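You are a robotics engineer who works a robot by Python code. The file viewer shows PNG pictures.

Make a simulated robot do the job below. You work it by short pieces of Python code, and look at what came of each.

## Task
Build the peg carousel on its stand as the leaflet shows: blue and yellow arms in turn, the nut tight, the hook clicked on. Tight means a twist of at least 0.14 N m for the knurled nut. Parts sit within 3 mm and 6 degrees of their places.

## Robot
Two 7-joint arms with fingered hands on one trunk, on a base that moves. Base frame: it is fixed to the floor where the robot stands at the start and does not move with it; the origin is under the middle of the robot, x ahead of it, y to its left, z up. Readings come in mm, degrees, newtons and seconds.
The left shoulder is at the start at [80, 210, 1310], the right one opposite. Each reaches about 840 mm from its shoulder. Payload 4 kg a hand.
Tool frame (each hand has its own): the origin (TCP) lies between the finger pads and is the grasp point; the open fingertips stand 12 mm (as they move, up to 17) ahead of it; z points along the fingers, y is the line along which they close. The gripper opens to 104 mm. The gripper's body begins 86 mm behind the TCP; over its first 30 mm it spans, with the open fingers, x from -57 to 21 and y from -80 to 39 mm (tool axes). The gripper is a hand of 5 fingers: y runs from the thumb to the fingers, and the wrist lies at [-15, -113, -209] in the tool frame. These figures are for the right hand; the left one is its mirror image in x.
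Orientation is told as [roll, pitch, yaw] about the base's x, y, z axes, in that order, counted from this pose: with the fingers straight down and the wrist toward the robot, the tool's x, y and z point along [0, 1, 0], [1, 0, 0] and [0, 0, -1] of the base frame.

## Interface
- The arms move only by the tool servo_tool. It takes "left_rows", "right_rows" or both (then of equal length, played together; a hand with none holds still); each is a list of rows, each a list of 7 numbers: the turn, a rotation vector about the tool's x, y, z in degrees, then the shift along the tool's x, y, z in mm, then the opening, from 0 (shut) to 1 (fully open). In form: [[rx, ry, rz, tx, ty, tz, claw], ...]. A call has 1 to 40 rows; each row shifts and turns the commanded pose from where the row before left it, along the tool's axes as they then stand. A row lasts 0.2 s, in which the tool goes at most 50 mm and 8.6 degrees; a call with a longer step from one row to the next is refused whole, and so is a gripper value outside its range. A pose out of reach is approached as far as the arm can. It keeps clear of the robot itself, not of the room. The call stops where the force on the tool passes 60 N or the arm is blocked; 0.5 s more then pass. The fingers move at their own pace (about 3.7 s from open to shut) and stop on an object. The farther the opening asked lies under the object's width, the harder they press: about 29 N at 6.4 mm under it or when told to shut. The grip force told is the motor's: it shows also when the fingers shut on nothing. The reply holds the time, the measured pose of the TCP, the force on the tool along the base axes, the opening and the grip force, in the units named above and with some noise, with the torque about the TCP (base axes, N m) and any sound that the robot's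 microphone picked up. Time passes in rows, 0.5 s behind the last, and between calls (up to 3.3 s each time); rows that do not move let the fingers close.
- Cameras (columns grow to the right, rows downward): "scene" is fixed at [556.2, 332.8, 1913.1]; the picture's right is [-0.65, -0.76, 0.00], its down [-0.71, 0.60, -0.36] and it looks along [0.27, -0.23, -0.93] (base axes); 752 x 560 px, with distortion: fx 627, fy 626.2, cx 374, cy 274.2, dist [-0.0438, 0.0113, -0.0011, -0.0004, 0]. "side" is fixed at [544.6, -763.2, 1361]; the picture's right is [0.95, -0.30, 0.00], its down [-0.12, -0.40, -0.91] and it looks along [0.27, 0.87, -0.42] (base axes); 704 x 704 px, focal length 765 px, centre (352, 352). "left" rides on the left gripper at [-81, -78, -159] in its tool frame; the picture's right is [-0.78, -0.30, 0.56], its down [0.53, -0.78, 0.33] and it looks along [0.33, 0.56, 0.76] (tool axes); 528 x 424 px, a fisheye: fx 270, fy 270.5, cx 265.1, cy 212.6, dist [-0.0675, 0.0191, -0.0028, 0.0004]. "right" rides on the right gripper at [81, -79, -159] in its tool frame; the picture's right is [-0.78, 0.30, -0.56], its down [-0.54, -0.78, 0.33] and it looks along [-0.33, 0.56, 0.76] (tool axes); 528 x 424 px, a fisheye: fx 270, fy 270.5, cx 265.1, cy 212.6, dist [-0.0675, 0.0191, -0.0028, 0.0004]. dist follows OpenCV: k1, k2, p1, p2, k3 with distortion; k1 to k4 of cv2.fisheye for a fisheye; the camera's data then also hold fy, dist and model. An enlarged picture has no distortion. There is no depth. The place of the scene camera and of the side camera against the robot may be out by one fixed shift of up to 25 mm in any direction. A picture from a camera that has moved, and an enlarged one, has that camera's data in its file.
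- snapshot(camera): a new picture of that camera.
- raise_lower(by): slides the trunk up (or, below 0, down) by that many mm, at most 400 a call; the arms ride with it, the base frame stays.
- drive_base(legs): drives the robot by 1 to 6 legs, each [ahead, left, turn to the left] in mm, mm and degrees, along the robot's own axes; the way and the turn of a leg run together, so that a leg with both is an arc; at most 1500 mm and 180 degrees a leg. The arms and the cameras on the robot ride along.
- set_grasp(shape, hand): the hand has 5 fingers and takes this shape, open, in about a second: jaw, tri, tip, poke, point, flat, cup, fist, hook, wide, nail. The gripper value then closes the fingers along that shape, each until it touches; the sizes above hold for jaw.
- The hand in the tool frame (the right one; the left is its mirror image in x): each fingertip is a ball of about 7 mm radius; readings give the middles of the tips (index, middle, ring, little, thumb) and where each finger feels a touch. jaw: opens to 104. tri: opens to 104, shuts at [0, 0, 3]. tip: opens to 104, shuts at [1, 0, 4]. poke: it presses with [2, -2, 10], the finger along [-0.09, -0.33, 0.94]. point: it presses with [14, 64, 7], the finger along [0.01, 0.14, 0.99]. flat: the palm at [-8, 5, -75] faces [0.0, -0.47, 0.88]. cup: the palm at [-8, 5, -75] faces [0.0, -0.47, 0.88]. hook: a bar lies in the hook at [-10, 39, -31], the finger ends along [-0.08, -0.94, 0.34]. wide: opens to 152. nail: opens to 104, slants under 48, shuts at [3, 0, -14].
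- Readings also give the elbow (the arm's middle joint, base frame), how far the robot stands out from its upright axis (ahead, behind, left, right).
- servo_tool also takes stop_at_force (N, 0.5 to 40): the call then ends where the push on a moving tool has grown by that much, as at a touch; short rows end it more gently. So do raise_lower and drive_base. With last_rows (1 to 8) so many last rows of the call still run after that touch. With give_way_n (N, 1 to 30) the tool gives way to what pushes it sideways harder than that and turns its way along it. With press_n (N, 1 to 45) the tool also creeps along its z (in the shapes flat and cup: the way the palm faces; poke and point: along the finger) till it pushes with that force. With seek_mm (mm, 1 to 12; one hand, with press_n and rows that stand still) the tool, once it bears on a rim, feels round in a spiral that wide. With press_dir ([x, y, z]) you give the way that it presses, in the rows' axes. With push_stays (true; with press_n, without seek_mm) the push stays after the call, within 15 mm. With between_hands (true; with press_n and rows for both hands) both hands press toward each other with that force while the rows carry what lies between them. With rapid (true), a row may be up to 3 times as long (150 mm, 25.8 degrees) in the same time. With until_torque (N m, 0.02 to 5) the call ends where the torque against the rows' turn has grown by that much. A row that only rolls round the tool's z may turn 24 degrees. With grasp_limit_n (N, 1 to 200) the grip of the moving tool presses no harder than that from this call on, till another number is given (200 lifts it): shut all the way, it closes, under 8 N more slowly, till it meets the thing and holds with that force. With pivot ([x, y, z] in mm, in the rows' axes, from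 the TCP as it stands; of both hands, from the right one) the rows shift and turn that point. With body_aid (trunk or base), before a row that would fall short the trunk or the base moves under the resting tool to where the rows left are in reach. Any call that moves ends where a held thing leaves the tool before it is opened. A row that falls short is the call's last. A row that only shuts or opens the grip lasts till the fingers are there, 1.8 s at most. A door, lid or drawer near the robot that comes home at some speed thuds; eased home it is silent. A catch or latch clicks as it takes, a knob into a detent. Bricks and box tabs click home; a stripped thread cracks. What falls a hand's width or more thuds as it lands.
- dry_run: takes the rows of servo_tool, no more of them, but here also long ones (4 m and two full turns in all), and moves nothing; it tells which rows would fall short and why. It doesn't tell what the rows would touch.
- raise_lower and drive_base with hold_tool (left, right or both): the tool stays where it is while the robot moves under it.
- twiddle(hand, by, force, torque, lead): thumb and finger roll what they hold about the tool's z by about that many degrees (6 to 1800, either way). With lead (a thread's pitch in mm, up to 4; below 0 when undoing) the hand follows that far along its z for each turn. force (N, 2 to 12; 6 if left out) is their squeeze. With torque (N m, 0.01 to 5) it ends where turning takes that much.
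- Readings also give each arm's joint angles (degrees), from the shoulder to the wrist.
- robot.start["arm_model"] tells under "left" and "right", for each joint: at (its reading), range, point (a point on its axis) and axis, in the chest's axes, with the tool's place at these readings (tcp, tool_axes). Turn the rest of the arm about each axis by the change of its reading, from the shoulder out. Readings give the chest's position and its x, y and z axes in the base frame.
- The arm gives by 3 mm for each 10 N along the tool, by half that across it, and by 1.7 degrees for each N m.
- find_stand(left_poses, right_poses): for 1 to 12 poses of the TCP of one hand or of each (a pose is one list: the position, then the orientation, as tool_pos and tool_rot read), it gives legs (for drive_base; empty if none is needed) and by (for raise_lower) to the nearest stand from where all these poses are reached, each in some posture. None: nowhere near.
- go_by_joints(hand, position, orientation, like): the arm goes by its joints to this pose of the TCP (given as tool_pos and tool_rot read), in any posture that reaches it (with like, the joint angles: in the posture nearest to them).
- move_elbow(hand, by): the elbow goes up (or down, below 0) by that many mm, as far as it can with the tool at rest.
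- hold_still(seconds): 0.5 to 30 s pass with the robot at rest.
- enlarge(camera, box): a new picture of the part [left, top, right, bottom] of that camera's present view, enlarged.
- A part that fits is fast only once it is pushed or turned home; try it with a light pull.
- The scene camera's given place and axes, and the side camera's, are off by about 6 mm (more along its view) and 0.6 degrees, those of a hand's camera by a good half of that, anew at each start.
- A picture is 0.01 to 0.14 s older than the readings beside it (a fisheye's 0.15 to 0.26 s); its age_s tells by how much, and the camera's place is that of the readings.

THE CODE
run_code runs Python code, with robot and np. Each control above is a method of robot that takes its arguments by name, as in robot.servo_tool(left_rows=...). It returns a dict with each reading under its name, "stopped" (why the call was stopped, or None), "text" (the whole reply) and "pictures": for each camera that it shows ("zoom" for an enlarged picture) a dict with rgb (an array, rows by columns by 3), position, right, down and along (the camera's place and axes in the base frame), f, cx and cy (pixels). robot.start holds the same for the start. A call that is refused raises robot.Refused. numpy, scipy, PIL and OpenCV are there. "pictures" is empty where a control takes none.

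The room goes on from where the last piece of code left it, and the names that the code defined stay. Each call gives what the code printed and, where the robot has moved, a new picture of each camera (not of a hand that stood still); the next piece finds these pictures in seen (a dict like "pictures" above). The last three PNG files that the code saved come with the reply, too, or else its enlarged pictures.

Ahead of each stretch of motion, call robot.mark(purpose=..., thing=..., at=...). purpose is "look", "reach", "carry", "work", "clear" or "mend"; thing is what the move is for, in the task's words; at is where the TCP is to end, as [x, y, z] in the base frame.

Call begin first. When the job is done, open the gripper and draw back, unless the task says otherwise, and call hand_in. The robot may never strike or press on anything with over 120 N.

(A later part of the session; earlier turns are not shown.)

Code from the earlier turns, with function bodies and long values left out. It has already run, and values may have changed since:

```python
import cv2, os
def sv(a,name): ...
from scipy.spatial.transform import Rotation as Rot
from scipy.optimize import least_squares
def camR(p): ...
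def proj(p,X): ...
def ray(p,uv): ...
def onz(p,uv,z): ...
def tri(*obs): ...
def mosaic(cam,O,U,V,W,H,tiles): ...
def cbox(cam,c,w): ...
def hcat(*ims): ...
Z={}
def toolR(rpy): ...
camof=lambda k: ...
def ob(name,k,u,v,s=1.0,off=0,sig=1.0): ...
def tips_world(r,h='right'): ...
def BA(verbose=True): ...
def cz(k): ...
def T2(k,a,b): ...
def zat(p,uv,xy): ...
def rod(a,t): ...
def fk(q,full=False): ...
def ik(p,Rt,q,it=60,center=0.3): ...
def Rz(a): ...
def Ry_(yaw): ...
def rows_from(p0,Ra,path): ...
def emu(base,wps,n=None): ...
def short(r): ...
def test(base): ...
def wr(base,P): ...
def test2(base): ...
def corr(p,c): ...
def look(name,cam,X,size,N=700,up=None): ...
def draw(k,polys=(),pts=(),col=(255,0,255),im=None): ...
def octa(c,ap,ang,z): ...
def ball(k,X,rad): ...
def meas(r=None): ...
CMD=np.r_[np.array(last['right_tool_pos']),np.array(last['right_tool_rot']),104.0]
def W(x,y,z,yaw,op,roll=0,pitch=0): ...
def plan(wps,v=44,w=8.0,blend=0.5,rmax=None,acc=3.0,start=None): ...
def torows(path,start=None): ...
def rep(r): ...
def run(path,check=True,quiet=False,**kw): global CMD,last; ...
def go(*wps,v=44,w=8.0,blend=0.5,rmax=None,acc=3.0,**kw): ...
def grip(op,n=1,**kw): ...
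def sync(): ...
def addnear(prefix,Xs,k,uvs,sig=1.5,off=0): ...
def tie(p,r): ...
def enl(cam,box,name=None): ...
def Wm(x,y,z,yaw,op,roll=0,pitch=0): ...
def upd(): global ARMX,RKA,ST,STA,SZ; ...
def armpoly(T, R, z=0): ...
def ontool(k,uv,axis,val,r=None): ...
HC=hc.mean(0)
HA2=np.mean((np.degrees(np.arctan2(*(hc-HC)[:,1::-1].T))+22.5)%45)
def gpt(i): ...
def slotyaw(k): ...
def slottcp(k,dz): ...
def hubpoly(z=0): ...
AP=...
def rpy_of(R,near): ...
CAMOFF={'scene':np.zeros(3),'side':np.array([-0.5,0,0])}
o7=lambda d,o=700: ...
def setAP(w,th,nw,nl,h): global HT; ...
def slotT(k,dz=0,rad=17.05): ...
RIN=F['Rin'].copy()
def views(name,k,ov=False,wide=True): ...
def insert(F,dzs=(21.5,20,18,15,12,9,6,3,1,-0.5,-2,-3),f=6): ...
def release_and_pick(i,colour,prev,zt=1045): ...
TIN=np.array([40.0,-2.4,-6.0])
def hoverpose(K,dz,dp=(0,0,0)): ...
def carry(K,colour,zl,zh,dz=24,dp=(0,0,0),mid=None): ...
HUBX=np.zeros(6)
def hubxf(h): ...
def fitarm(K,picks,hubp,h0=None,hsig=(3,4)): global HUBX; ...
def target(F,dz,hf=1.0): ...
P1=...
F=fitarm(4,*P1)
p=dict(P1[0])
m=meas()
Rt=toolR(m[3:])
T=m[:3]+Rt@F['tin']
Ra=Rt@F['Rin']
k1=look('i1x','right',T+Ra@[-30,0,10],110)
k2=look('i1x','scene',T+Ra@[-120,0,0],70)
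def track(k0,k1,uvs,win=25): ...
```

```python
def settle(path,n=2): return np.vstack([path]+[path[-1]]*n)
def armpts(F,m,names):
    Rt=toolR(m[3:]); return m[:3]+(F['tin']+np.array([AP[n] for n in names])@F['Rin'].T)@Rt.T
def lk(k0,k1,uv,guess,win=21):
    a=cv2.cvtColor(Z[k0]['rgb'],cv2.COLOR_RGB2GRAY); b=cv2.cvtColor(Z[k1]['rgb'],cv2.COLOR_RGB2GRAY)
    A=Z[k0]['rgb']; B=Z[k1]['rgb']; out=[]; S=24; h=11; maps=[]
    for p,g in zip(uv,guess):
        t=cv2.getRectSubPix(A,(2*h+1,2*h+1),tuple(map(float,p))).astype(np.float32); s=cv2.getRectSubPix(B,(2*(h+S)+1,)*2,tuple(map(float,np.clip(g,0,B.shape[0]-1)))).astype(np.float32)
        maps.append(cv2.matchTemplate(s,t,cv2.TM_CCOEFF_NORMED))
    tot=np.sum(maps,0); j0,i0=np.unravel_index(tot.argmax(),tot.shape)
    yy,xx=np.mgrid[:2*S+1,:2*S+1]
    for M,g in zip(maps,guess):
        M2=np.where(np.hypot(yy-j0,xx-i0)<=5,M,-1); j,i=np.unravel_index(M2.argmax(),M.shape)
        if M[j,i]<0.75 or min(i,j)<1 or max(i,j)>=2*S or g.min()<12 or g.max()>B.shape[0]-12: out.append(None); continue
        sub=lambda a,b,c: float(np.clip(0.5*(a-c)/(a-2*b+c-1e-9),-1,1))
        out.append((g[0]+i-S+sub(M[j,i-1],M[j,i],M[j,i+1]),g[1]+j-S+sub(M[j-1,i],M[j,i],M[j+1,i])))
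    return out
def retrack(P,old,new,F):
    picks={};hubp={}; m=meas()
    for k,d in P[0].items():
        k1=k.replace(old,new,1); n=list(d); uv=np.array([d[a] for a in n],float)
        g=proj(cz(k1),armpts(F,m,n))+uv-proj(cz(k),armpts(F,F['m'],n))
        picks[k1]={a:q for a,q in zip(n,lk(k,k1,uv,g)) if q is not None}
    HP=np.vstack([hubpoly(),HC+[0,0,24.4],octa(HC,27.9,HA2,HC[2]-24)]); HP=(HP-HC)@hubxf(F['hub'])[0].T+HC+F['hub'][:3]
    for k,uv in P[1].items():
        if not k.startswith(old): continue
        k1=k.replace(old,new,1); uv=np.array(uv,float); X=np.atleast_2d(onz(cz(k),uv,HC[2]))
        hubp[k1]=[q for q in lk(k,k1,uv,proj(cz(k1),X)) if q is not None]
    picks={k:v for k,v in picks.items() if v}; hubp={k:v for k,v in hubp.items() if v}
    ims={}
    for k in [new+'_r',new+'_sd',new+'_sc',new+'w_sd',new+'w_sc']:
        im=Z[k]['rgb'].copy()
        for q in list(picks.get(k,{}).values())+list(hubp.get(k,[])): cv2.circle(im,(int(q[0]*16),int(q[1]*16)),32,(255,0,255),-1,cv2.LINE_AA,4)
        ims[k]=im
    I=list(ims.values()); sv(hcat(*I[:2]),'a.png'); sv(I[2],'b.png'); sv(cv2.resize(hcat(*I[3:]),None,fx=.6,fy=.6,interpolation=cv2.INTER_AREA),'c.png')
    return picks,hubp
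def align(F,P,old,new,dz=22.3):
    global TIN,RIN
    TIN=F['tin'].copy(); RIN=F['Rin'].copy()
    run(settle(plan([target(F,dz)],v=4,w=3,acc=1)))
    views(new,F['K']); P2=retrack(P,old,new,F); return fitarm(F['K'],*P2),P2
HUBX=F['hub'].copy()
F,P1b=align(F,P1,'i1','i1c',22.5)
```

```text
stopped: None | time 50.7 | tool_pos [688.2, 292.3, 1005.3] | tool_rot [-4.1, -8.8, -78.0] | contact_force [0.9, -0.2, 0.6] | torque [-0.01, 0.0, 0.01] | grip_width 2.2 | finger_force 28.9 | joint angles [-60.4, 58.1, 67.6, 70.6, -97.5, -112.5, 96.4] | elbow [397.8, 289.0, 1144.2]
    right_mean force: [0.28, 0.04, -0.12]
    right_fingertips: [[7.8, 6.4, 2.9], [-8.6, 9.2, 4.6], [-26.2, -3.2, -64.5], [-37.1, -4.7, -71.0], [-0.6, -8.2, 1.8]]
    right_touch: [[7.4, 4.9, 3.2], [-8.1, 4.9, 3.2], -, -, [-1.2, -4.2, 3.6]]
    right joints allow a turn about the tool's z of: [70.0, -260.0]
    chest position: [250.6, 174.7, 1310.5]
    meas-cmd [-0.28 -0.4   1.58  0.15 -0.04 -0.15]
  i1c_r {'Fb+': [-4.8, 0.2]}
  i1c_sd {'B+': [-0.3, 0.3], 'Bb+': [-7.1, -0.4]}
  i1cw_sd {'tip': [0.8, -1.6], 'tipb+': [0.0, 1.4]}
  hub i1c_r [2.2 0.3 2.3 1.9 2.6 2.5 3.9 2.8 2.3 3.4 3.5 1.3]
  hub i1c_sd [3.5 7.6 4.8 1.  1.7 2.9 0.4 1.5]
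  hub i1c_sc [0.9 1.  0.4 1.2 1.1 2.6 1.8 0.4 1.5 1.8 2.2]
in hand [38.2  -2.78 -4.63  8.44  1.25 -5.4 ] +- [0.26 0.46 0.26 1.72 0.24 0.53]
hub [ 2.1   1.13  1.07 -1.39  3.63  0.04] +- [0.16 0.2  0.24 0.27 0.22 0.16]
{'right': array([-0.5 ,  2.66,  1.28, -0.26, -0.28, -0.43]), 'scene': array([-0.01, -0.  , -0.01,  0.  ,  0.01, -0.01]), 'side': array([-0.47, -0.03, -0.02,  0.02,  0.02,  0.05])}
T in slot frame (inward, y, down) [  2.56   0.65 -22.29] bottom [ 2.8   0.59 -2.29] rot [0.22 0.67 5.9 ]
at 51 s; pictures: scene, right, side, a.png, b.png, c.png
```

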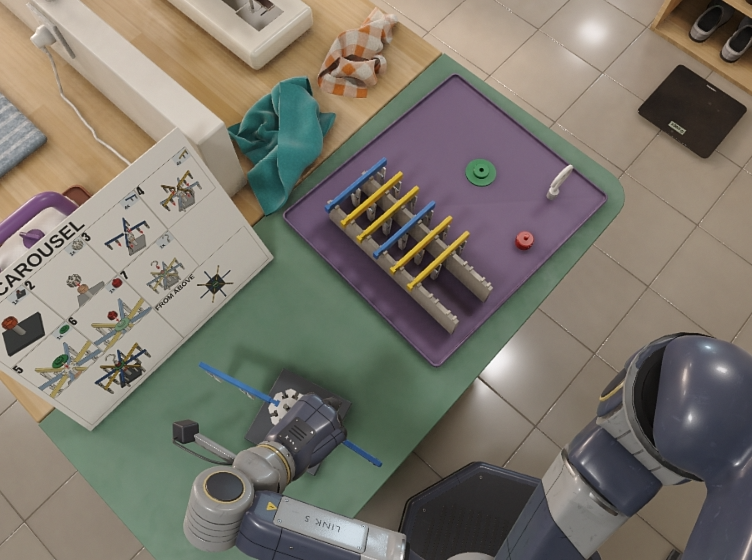

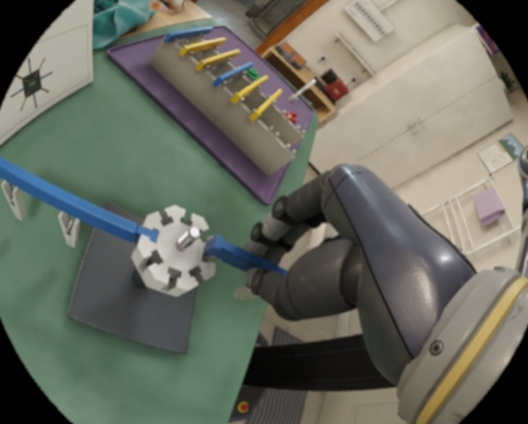

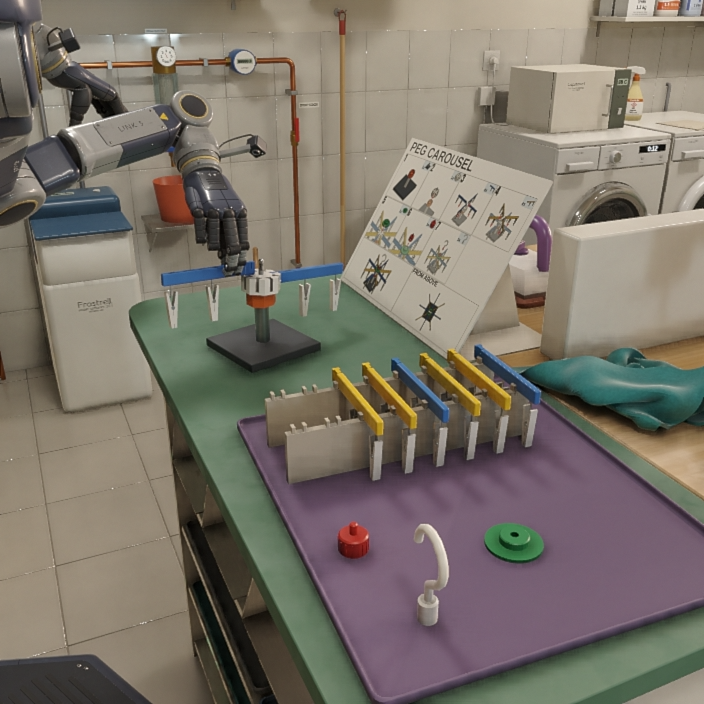

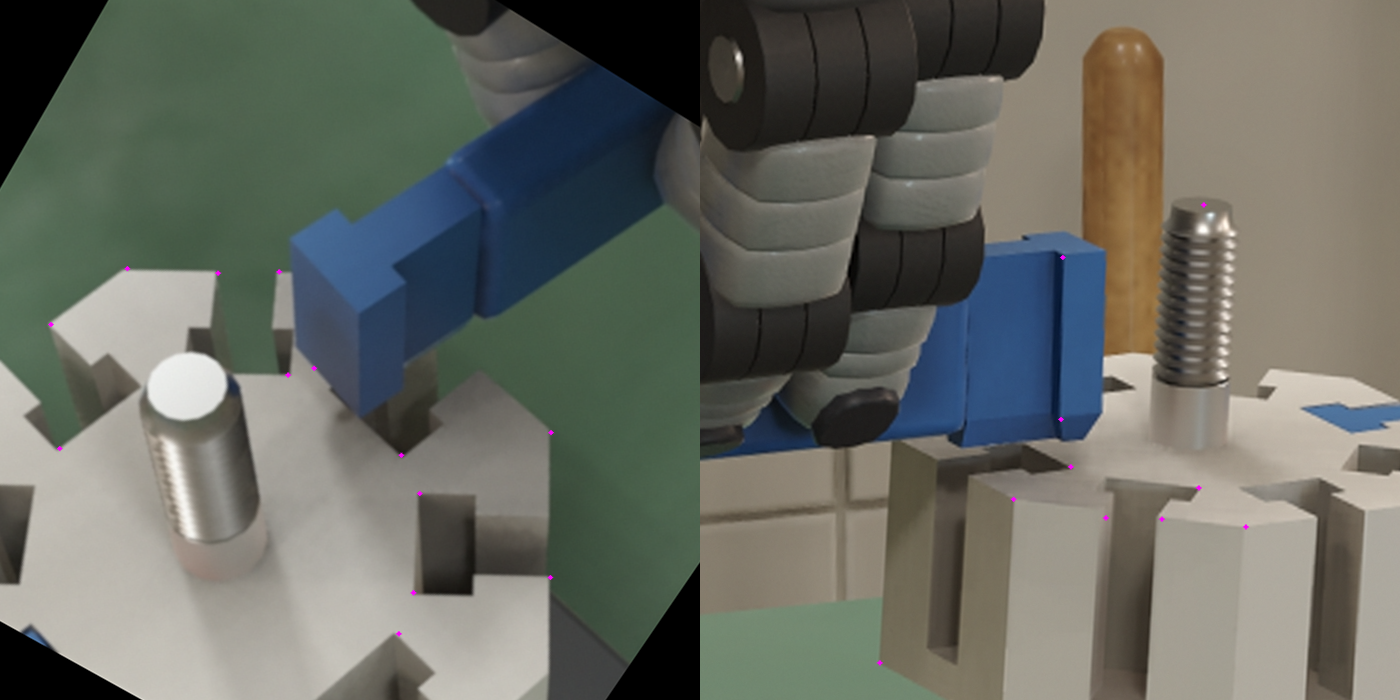

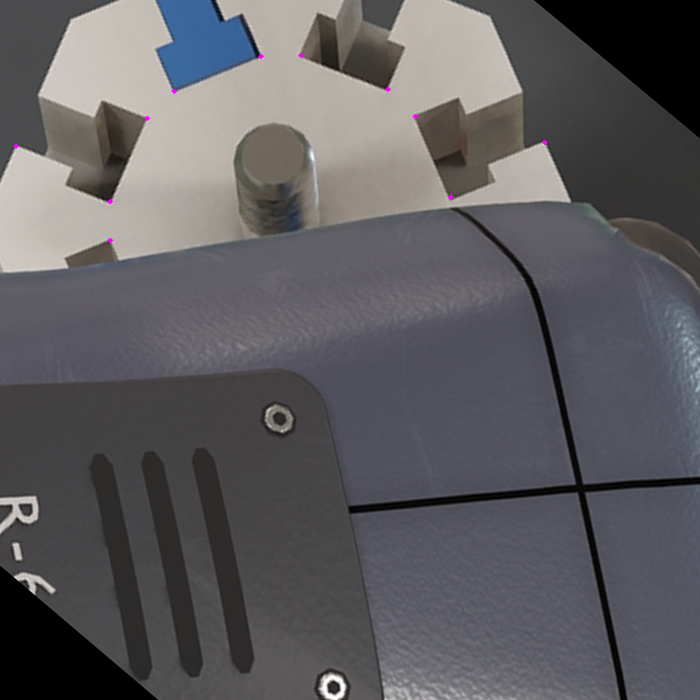

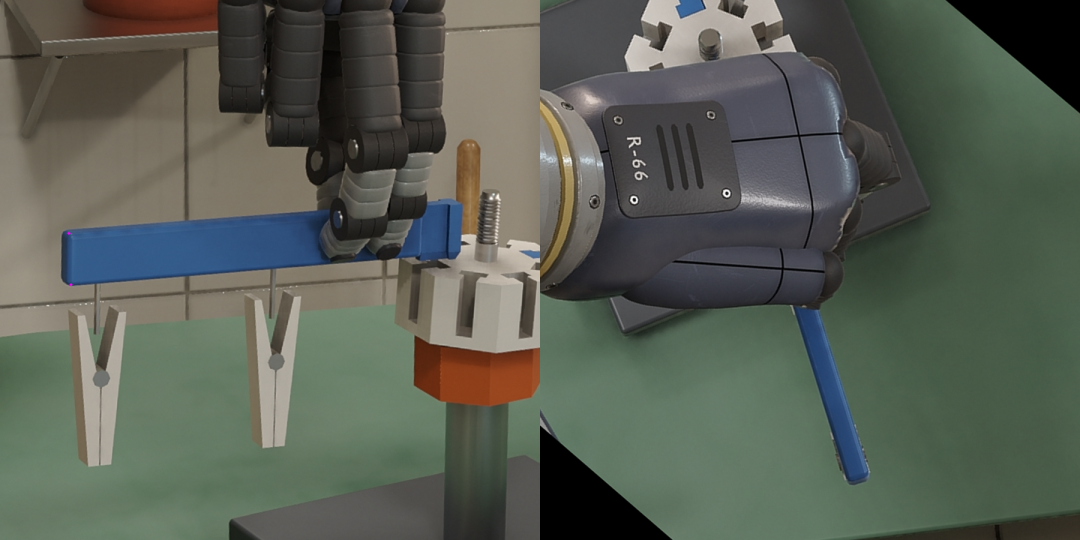

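```python
P1c=({'i1c_r':{'F+':(291,241),'F-':(360,311),'B-':(405,280),'B+':(337,210),'Fb-':(361,417),'N-':(481,208),'N+':(445,169),'Bb-':(404,388)},
 'i1c_sd':o7({'F+':(1104,251),'B+':(1063,256),'F-':(1064,232),'B-':(1022,237),'Fb+':(1102,412),'Bb+':(1061,418)}),
 'i1cw_sd':P1b[0]['i1cw_sd'],'i1cw_sc':{'tip':((859-540)/.6,479/.6)}},P1b[1])
P1c[1]['i1c_sd'].pop(1)
F=fitarm(4,*P1c)
TIN=F['tin'].copy(); RIN=F['Rin'].copy()
last=robot.hold_still(seconds=1.0); rep(last)
views('i1d',4); P1d=retrack(P1c,'i1c','i1d',F); F=fitarm(4,*P1d)
```

```text
i1c_r {'F+': [1.4, -3.2], 'F-': [-1.7, 0.9], 'B-': [0.9, 1.5], 'B+': [2.6, -1.3], 'Fb-': [-1.2, 0.0], 'N-': [-1.6, -0.9], 'N+': [-0.6, 1.5], 'Bb-': [-0.3, 0.3]}
  i1c_sd {'F+': [0.9, -0.1], 'B+': [-0.2, -1.1], 'F-': [0.1, -0.4], 'B-': [0.2, -1.5], 'Fb+': [-1.7, 2.6], 'Bb+': [-2.7, 0.9]}
  i1cw_sd {'tip': [2.6, -0.9], 'tipb+': [3.6, 2.8]}
  i1cw_sc {'tip': [-0.8, -8.2]}
  hub i1c_r [2.4 0.6 2.2 1.9 3.1 2.7 3.7 3.  2.2 3.3 3.4 0.9]
  hub i1c_sd [2.5 6.  1.7 0.9 2.3 0.4 1.3]
  hub i1c_sc [1.1 0.8 0.6 1.  1.2 2.8 1.7 0.4 1.4 1.4 2.4]
in hand [37.79 -1.72 -4.8   5.14  1.34 -5.94] +- [0.18 0.25 0.22 0.41 0.18 0.21]
hub [ 2.08  1.14  1.07 -1.58  3.64 -0.11] +- [0.15 0.2  0.24 0.25 0.21 0.16]
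{'right': array([-0.46,  2.7 ,  1.32, -0.13, -0.03, -0.29]), 'scene': array([-0.01,  0.01,  0.01,  0.  , -0.01,  0.01]), 'side': array([-0.47, -0.05, -0.04,  0.01,  0.02,  0.02])}
T in slot frame (inward, y, down) [  1.94   1.69 -22.58] bottom [ 2.06  2.71 -2.61] rot [-2.9   0.48  5.19]
stopped: None | time 51.7 | tool_pos [688.1, 292.3, 1005.4] | tool_rot [-4.1, -8.8, -78.0] | contact_force [0.7, 0.2, -0.7] | torque [0.01, 0.0, -0.03] | grip_width 2.8 | finger_force 29.0 | joint angles [-60.4, 58.1, 67.6, 70.6, -97.4, -112.5, 96.4] | elbow [397.8, 289.0, 1144.2]
    right_mean force: [-0.04, -0.36, -0.27]
    right_fingertips: [[8.1, 8.7, 3.9], [-8.4, 7.6, 2.4], [-26.2, -3.2, -64.5], [-37.1, -4.7, -71.0], [0.4, -7.6, 2.0]]
    right_touch: [[7.9, 5.3, 3.0], [-8.7, 4.1, 3.3], -, -, [0.4, -4.2, 3.0]]
    chest position: [250.5, 174.8, 1310.5]
  i1d_r {'Fb-': [-0.5, 0.1]}
  i1d_sd {'B+': [0.2, -0.6], 'Fb+': [-2.8, -0.8], 'Bb+': [0.8, 1.8]}
  hub i1d_r [3.1 0.5 1.8 2.9 3.  3.1 3.3 1.9 2.6 2.5 1.1]
  hub i1d_sd [2.7 6.1 1.3 0.9 2.3 0.8 0.9]
  hub i1d_sc [0.9 1.  0.4 1.  1.3 2.3 1.7 0.4 1.5 1.5 2.2]
in hand [ 38.67   0.36  -3.38   2.24   0.98 -12.72] +- [0.25 0.48 0.28 1.76 0.93 1.17]
hub [ 2.1   1.18  1.04 -1.46  3.62 -0.03] +- [0.15 0.2  0.24 0.27 0.21 0.16]
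{'right': array([-0.11,  3.05,  0.84, -0.21, -0.23, -0.28]), 'scene': array([ 0.02, -0.02, -0.01, -0.  ,  0.01, -0.  ]), 'side': array([-0.51, -0.02, -0.01,  0.02,  0.02,  0.03])}
T in slot frame (inward, y, down) [  2.25   4.01 -21.61] bottom [ 2.03  6.02 -1.71] rot [-5.75 -0.7  -1.48]
at 52 s; pictures: scene, side, a.png, b.png, c.png
```

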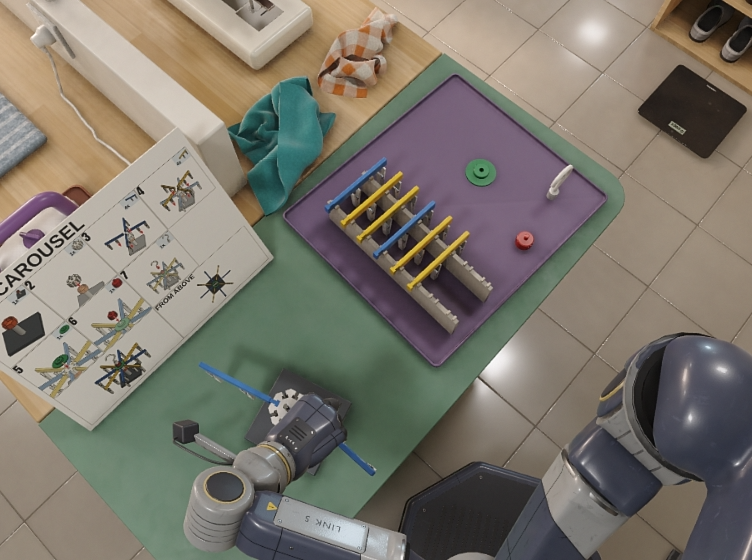

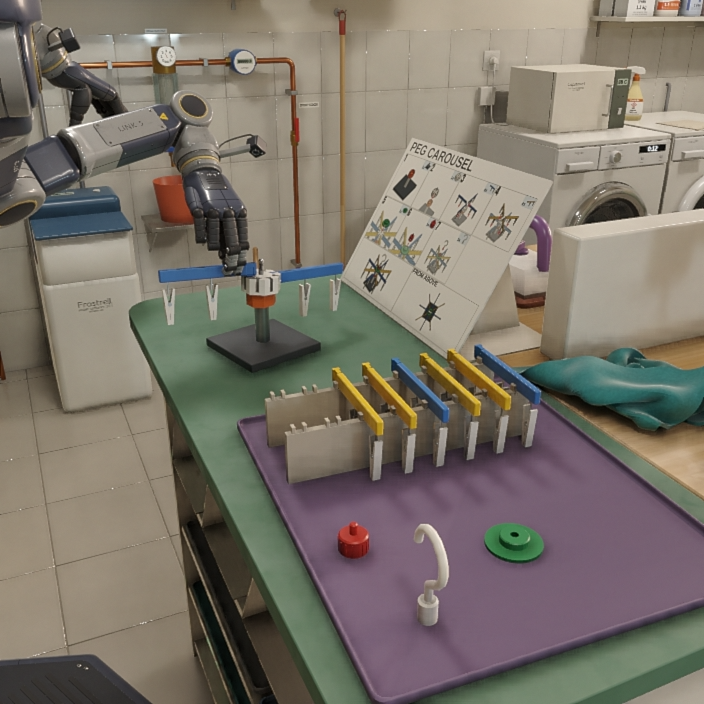

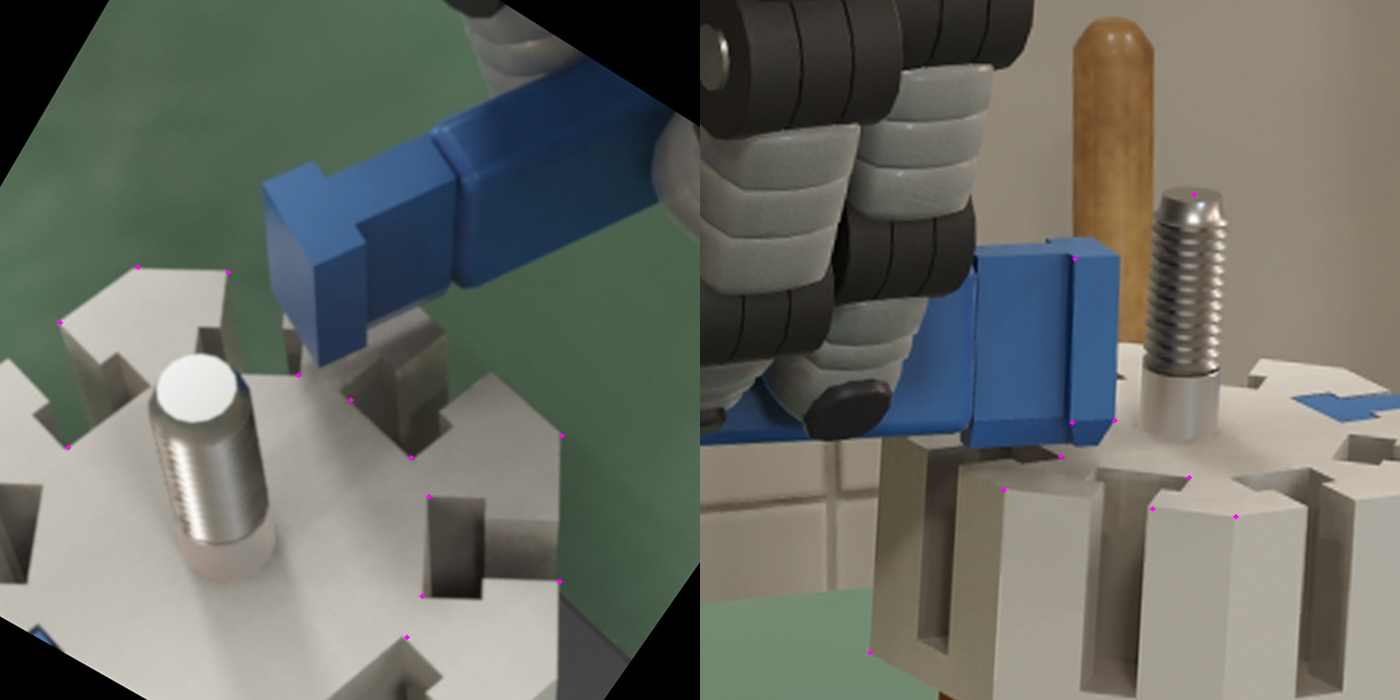

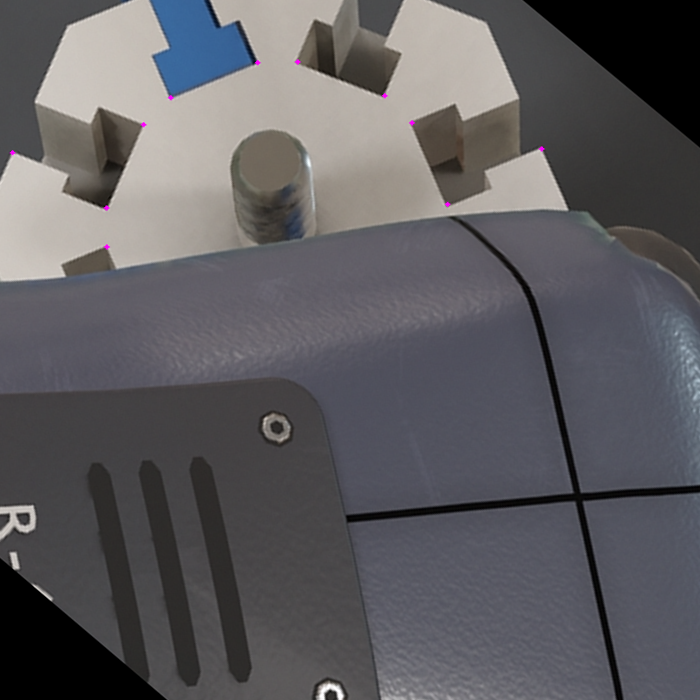

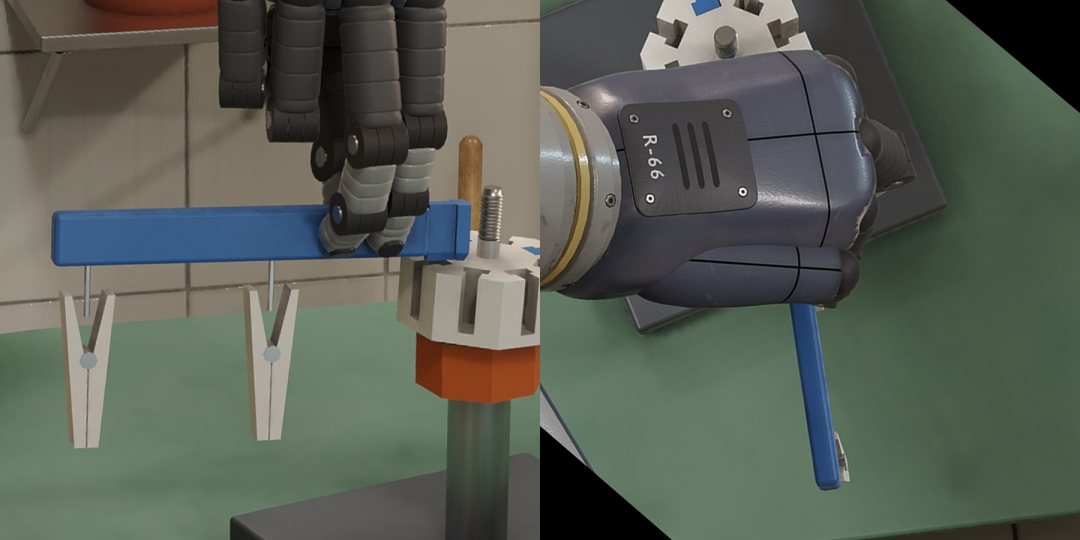

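```python
def bluestat(colour='blue'):
    m=meas(); Rt=toolR(m[3:]); k=look('tmp','right',m[:3]+Rt@[25,0,0],70,N=400)
    hsv=cv2.cvtColor(Z[k]['rgb'],cv2.COLOR_RGB2HSV)
    M=((hsv[...,0]>98)&(hsv[...,0]<120)&(hsv[...,1]>70)) if colour=='blue' else ((hsv[...,0]>15)&(hsv[...,0]<32)&(hsv[...,1]>100))
    n,lab,st,cen=cv2.connectedComponentsWithStats(M.astype(np.uint8)); j=1+st[1:,4].argmax(); y,x=np.nonzero(lab==j)
    w,v=np.linalg.eigh(np.cov(x,y)); return np.r_[x.min(),cen[j],np.degrees(np.arctan(v[1,1]/v[0,1]))]
print(bluestat())
for i in range(4):
    last=robot.hold_still(seconds=0.6); print(last['time'],bluestat(),last['right_grip_width'],last['right_finger_force'],[last['right_fingertips'][j] for j in (0,1,4)])
```

```text
[114.   229.01 176.69 -32.74]
52.3 [111.   227.52 174.86 -31.32] 2.8 28.7 [[8.1, 8.7, 3.9], [-8.4, 7.6, 2.4], [0.4, -7.6, 2.0]]
52.9 [111.   227.48 173.69 -30.43] 2.8 29.1 [[8.1, 8.7, 3.9], [-9.0, 9.0, 3.4], [0.4, -7.6, 2.0]]
53.5 [111.   227.29 173.14 -30.39] 2.8 28.8 [[8.1, 8.7, 3.9], [-9.0, 9.0, 3.4], [0.4, -7.6, 2.0]]
54.1 [111.   228.24 175.04 -31.22] 2.3 28.6 [[8.1, 8.7, 3.9], [-7.4, 7.8, 2.1], [0.4, -7.6, 2.0]]
at 54 s; pictures: scene, side, 426_zoom.png, 429_zoom.png, 432_zoom.png
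```

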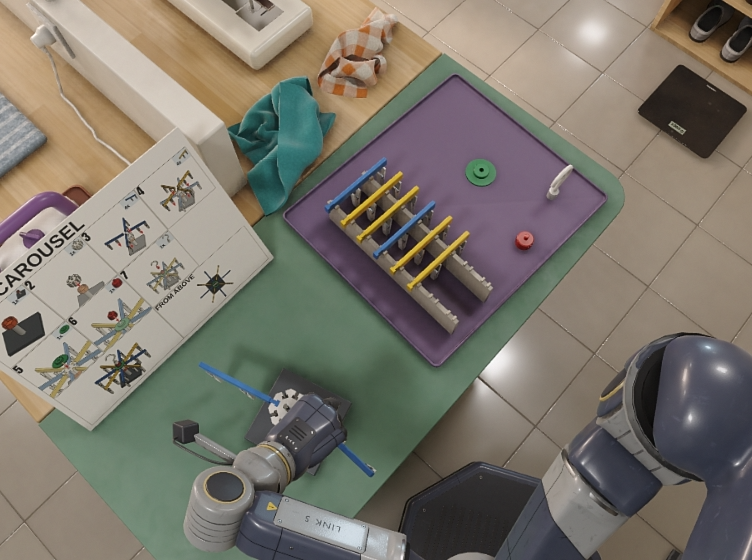

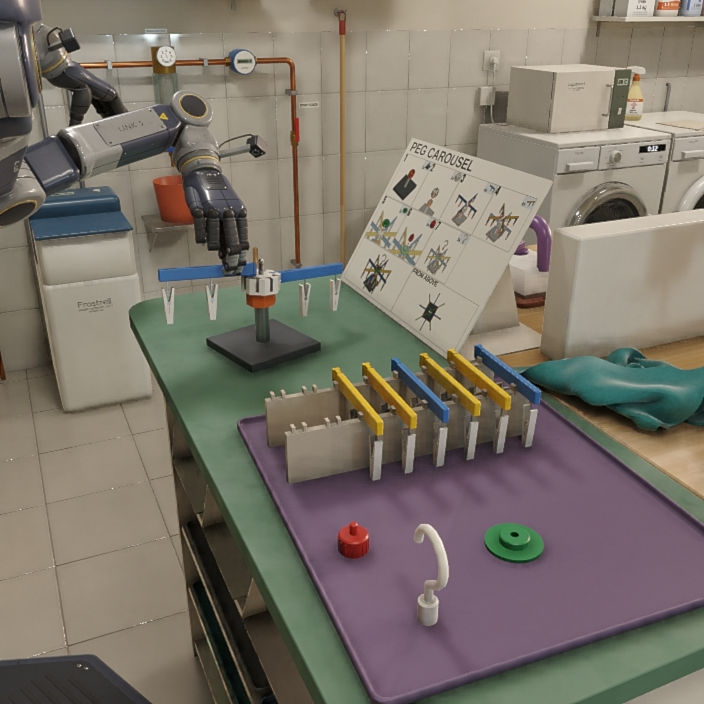

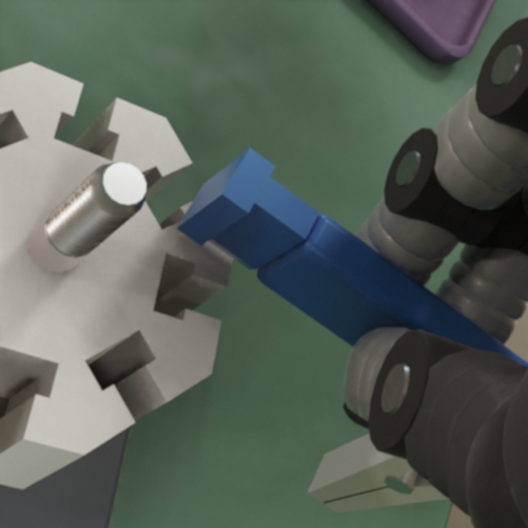

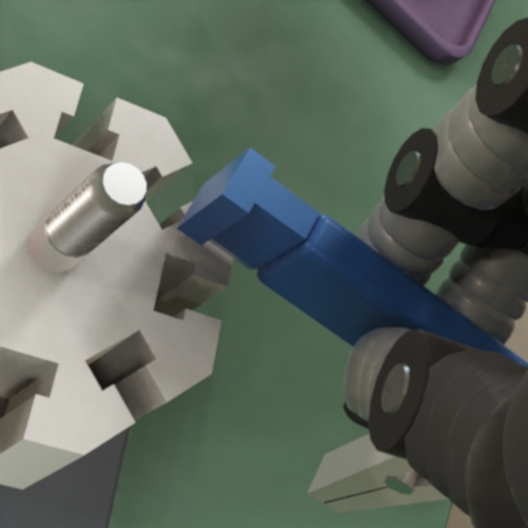

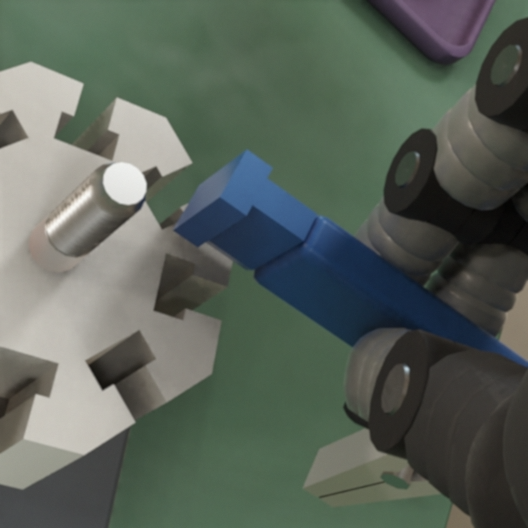

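```python
grip(0,n=1,grasp_limit_n=15,quiet=True)
def st_(): print(last['time'],bluestat(),last['right_grip_width'],last['right_finger_force'],[last['right_fingertips'][j] for j in (0,1,4)])
st_()
for i in range(3):
    last=robot.hold_still(seconds=0.6); st_()
TIN=np.array([38.5,2,-4.]); RIN=np.eye(3)
ks=views('i1e',4)
```

```text
54.8 [105.   221.72 174.43 -27.71] 2.2 17.3 [[8.1, 8.7, 3.9], [-7.4, 7.8, 2.1], [2.4, -9.1, 2.9]]
55.4 [111.   228.72 180.26 -32.28] 3.0 15.6 [[6.6, 8.2, 4.0], [-8.8, 8.9, 3.4], [0.5, -8.7, 2.9]]
56.0 [113.   230.27 179.77 -32.  ] 3.0 14.9 [[6.6, 8.2, 4.0], [-7.5, 7.8, 3.3], [0.5, -8.7, 2.9]]
56.6 [114.   231.45 181.15 -33.24] 2.2 14.2 [[8.7, 7.9, 4.3], [-7.2, 8.3, 3.6], [0.5, -8.7, 2.9]]
at 57 s; pictures: scene, side, a.png, b.png, c.png
```

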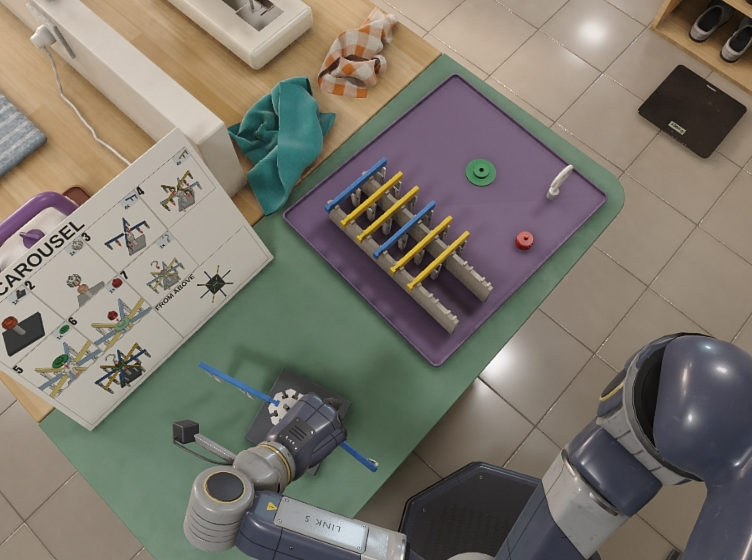

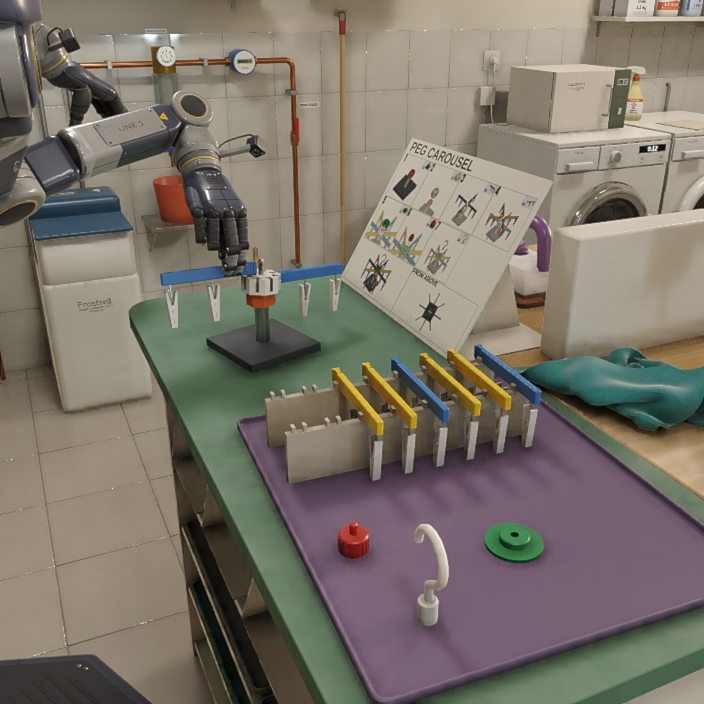

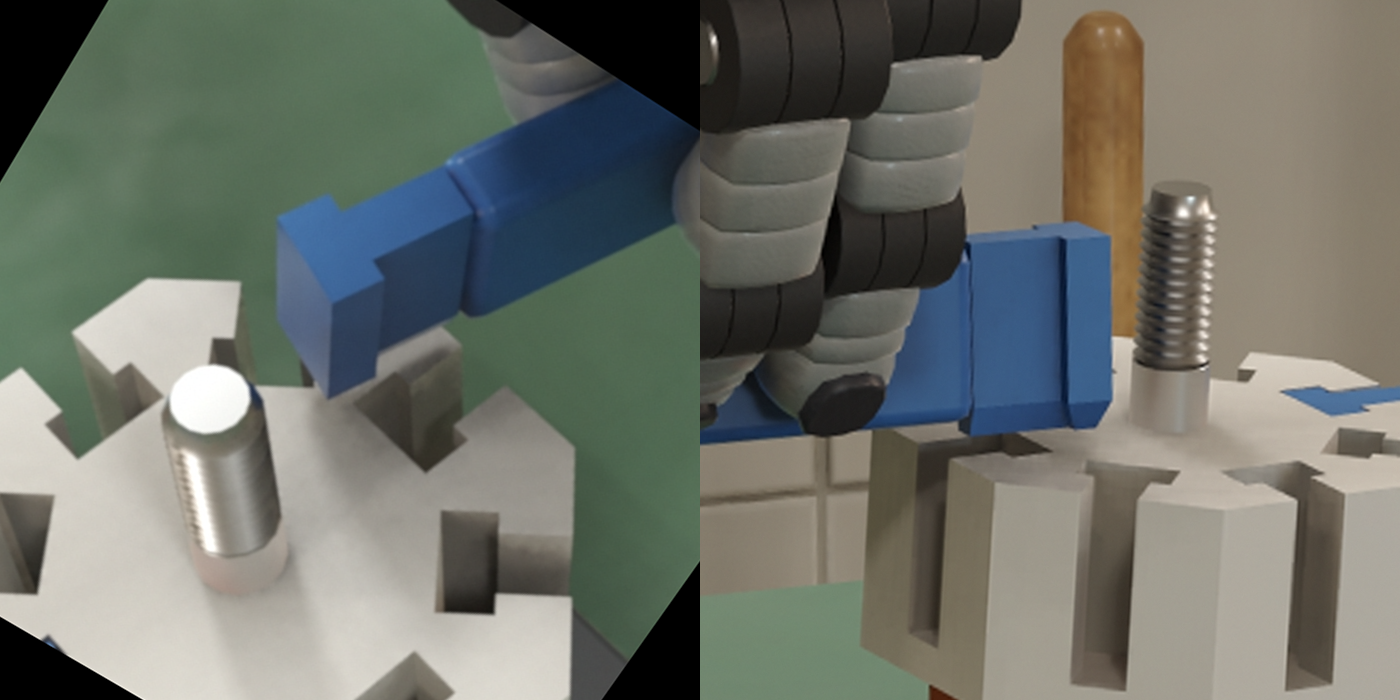

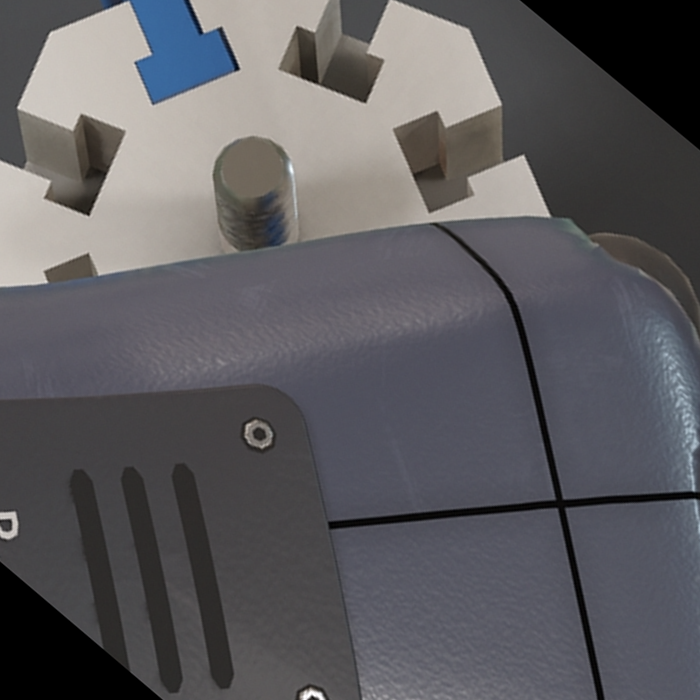

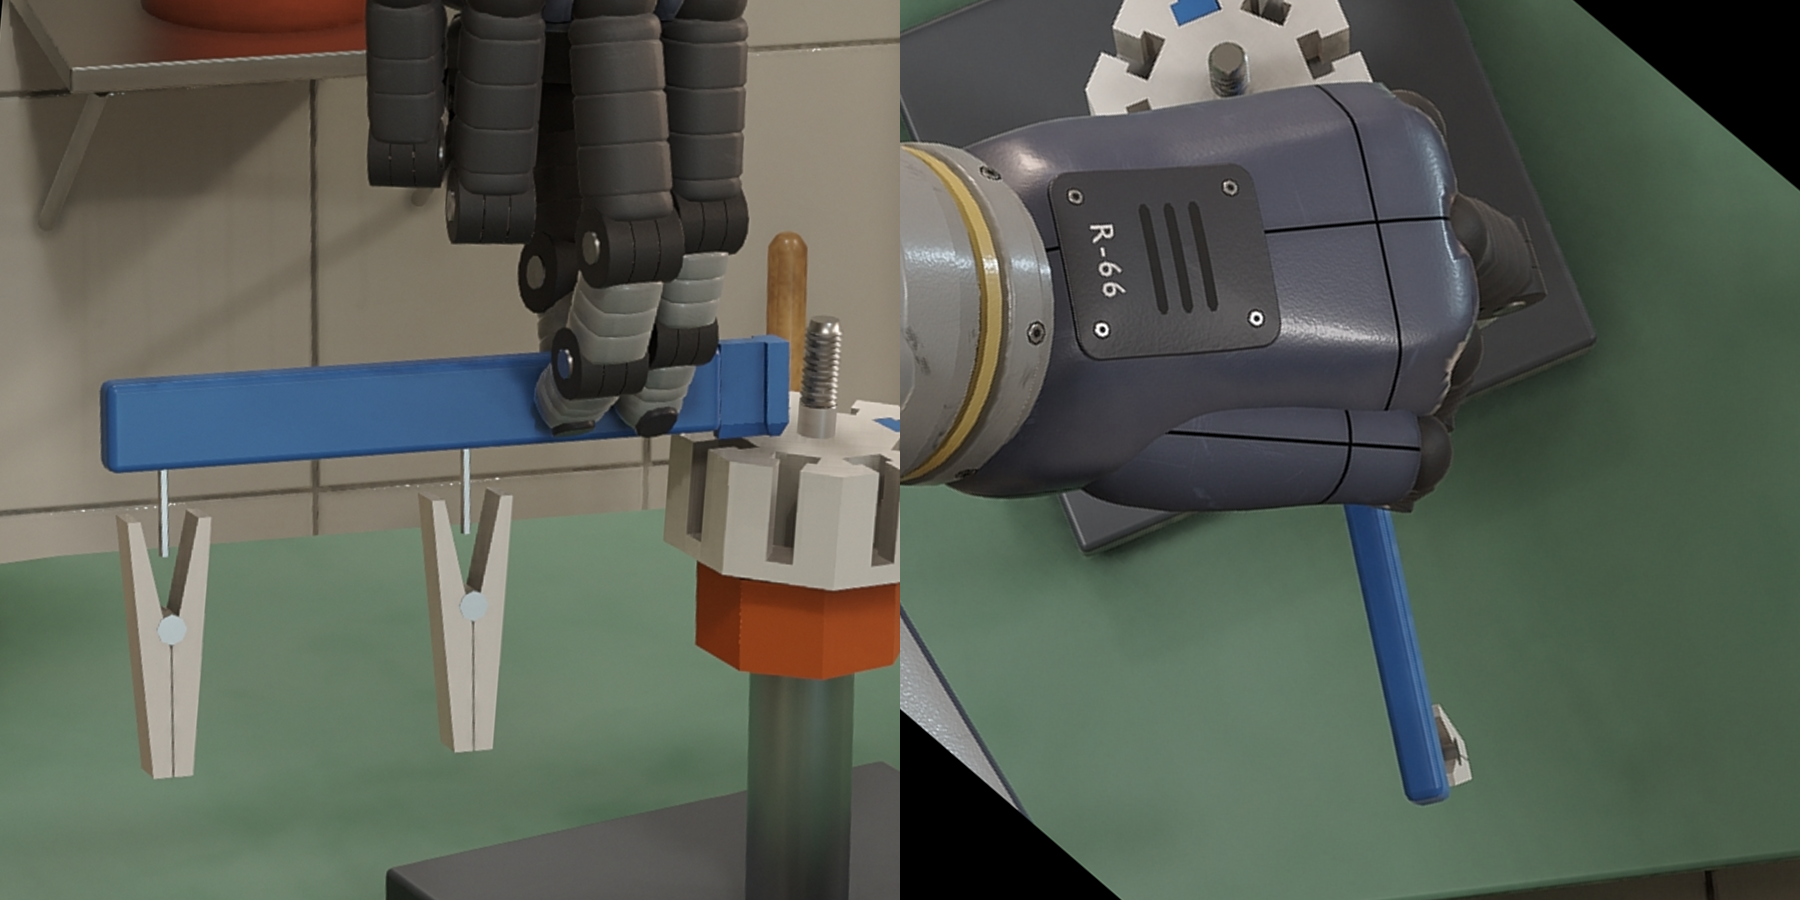

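```python
P=({'i1e_r':{'F+':(278,218),'F-':(331,302),'B-':(383,279),'B+':(330,195),'Fb-':(328,398),'Fb+':(277,317),'N-':(470,208),'N+':(443,167),'Bb-':(377,374)},
 'i1e_sd':o7({'F+':(1110,236),'B+':(1065,239),'F-':(1077,223),'B-':(1033,226),'Fb+':(1112,399),'Bb+':(1068,403)}),
 'i1ew_sd':{'tip':(110,383),'tipb+':(113,471)},'i1ew_sc':{'tip':(533,797)}},
 {'i1e_r':[(149,279),(72,331),(241,282),(574,447),(570,595),(435,611),(415,652),(442,510),(426,471),(77,459),(54,494),(38,594),(210,398),(505,386)],
  'i1e_sd':o7([(994,483),(1141,501),(1224,509),(1180,471),(1052,451),(1182,188),(861,645)]),
  'i1e_sc':[(153,104),(240,69),(279,68),(366,102),(393,129),(429,211),(126,131),(89,214),(89,253),(252,168),(524,155)]})
F=fitarm(4,*P)
F,P=align(F,P,'i1e','i1f',22.3); st_()
```

```text
i1e_r {'F+': [0.6, -0.2], 'F-': [2.3, 0.6], 'B-': [2.2, -1.7], 'B+': [-0.1, -1.4], 'Fb-': [0.2, -0.4], 'Fb+': [1.1, 0.9], 'N-': [-0.2, 1.6], 'N+': [-2.6, 0.1], 'Bb-': [-1.0, -0.3]}
  i1e_sd {'F+': [0.1, -1.0], 'B+': [0.9, -0.5], 'F-': [-0.2, -0.8], 'B-': [-0.0, -0.3], 'Fb+': [0.5, 2.5], 'Bb+': [0.5, 2.3]}
  i1ew_sd {'tip': [0.9, -1.1], 'tipb+': [3.7, 0.2]}
  i1ew_sc {'tip': [-6.1, -5.4]}
  hub i1e_r [0.7 2.2 2.2 0.8 0.4 1.5 0.9 1.1 0.2 2.1 1.3 2.2 1.2 2.7]
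  hub i1e_sd [1.6 5.5 0.8 1.2 0.3 0.2 0.8]
  hub i1e_sc [1.1 1.4 1.2 0.5 2.3 2.4 2.1 1.  1.7 1.9 1.5]
in hand [39.57  2.1  -4.72  0.46  1.71 -0.28] +- [0.18 0.24 0.22 0.34 0.17 0.28]
hub [ 2.1   1.21  1.04 -1.56  3.53 -0.09] +- [0.15 0.2  0.23 0.2  0.15 0.15]
{'right': array([ 0.02,  3.23,  1.06, -0.08,  0.24, -0.22]), 'scene': array([ 0.04, -0.02, -0.  , -0.02,  0.02,  0.02]), 'side': array([-0.53, -0.02, -0.02,  0.03, -0.04,  0.  ])}
T in slot frame (inward, y, down) [  2.89   5.7  -23.18] bottom [ 2.87  8.36 -3.36] rot [-7.64  0.66 10.8 ]
stopped: None | time 58.2 | tool_pos [684.7, 289.5, 1005.2] | tool_rot [-5.7, -0.7, -67.4] | contact_force [-0.4, 0.2, 0.2] | torque [0.0, -0.01, 0.01] | grip_width 2.1 | finger_force 14.7 | joint angles [-67.0, 62.5, 77.4, 81.8, -99.1, -100.5, 82.6] | elbow [364.9, 294.3, 1166.9]
    right_mean force: [-0.01, 0.02, -0.33]
    right_fingertips: [[8.7, 7.9, 4.3], [-7.2, 8.3, 3.6], [-26.2, -3.2, -64.5], [-37.1, -4.7, -71.0], [-1.0, -8.5, 2.7]]
    right_touch: [[7.3, 2.7, 3.7], [-7.7, 4.1, 4.5], -, -, [-0.6, -4.6, 2.8]]
    right joints allow a turn about the tool's z of: [90.0, -150.0]
    chest position: [250.3, 174.7, 1310.1]
    meas-cmd [-0.55 -0.61  0.88  0.01 -0.18  0.06]
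  i1f_r {'N-': [1.0, -0.4], 'N+': [-0.7, 0.1]}
  i1f_sd {'F+': [-1.0, 0.2], 'B+': [0.5, 0.9], 'Fb+': [1.3, -0.6], 'Bb+': [-0.7, -0.2]}
  i1fw_sd {'tip': [-2.4, -0.5], 'tipb+': [2.3, 0.0]}
  i1fw_sc {'tip': [-1.9, -5.7]}
  hub i1f_r [0.7 1.1 1.6 2.  1.1 1.8 0.1 0.7 1.9 1.7 1.5]
  hub i1f_sd [1.9 4.5 1.  1.  1.9 0.3 0.3]
  hub i1f_sc [0.9 1.3 1.2 0.4 2.3 3.5 1.9 0.6 1.6 1.5]
in hand [39.08 -0.4  -5.8   0.81  2.3  -2.57] +- [0.21 0.26 0.23 0.73 0.19 0.24]
hub [ 2.09  1.17  1.04 -1.49  3.59 -0.02] +- [0.16 0.2  0.24 0.26 0.2  0.16]
{'right': array([-0.61,  2.8 ,  0.58, -0.26,  0.12, -0.27]), 'scene': array([ 0.05, -0.02, -0.  ,  0.01, -0.01, -0.01]), 'side': array([-0.52, -0.02, -0.01,  0.01, -0.01,  0.04])}
T in slot frame (inward, y, down) [ -0.63  -2.53 -22.44] bottom [-0.46 -2.59 -2.44] rot [ 0.15  0.47 -2.4 ]
58.2 [136.   246.33 179.96 -47.36] 2.1 14.7 [[8.7, 7.9, 4.3], [-7.2, 8.3, 3.6], [-1.0, -8.5, 2.7]]
at 58 s; pictures: scene, right, side, a.png, b.png, c.png
```

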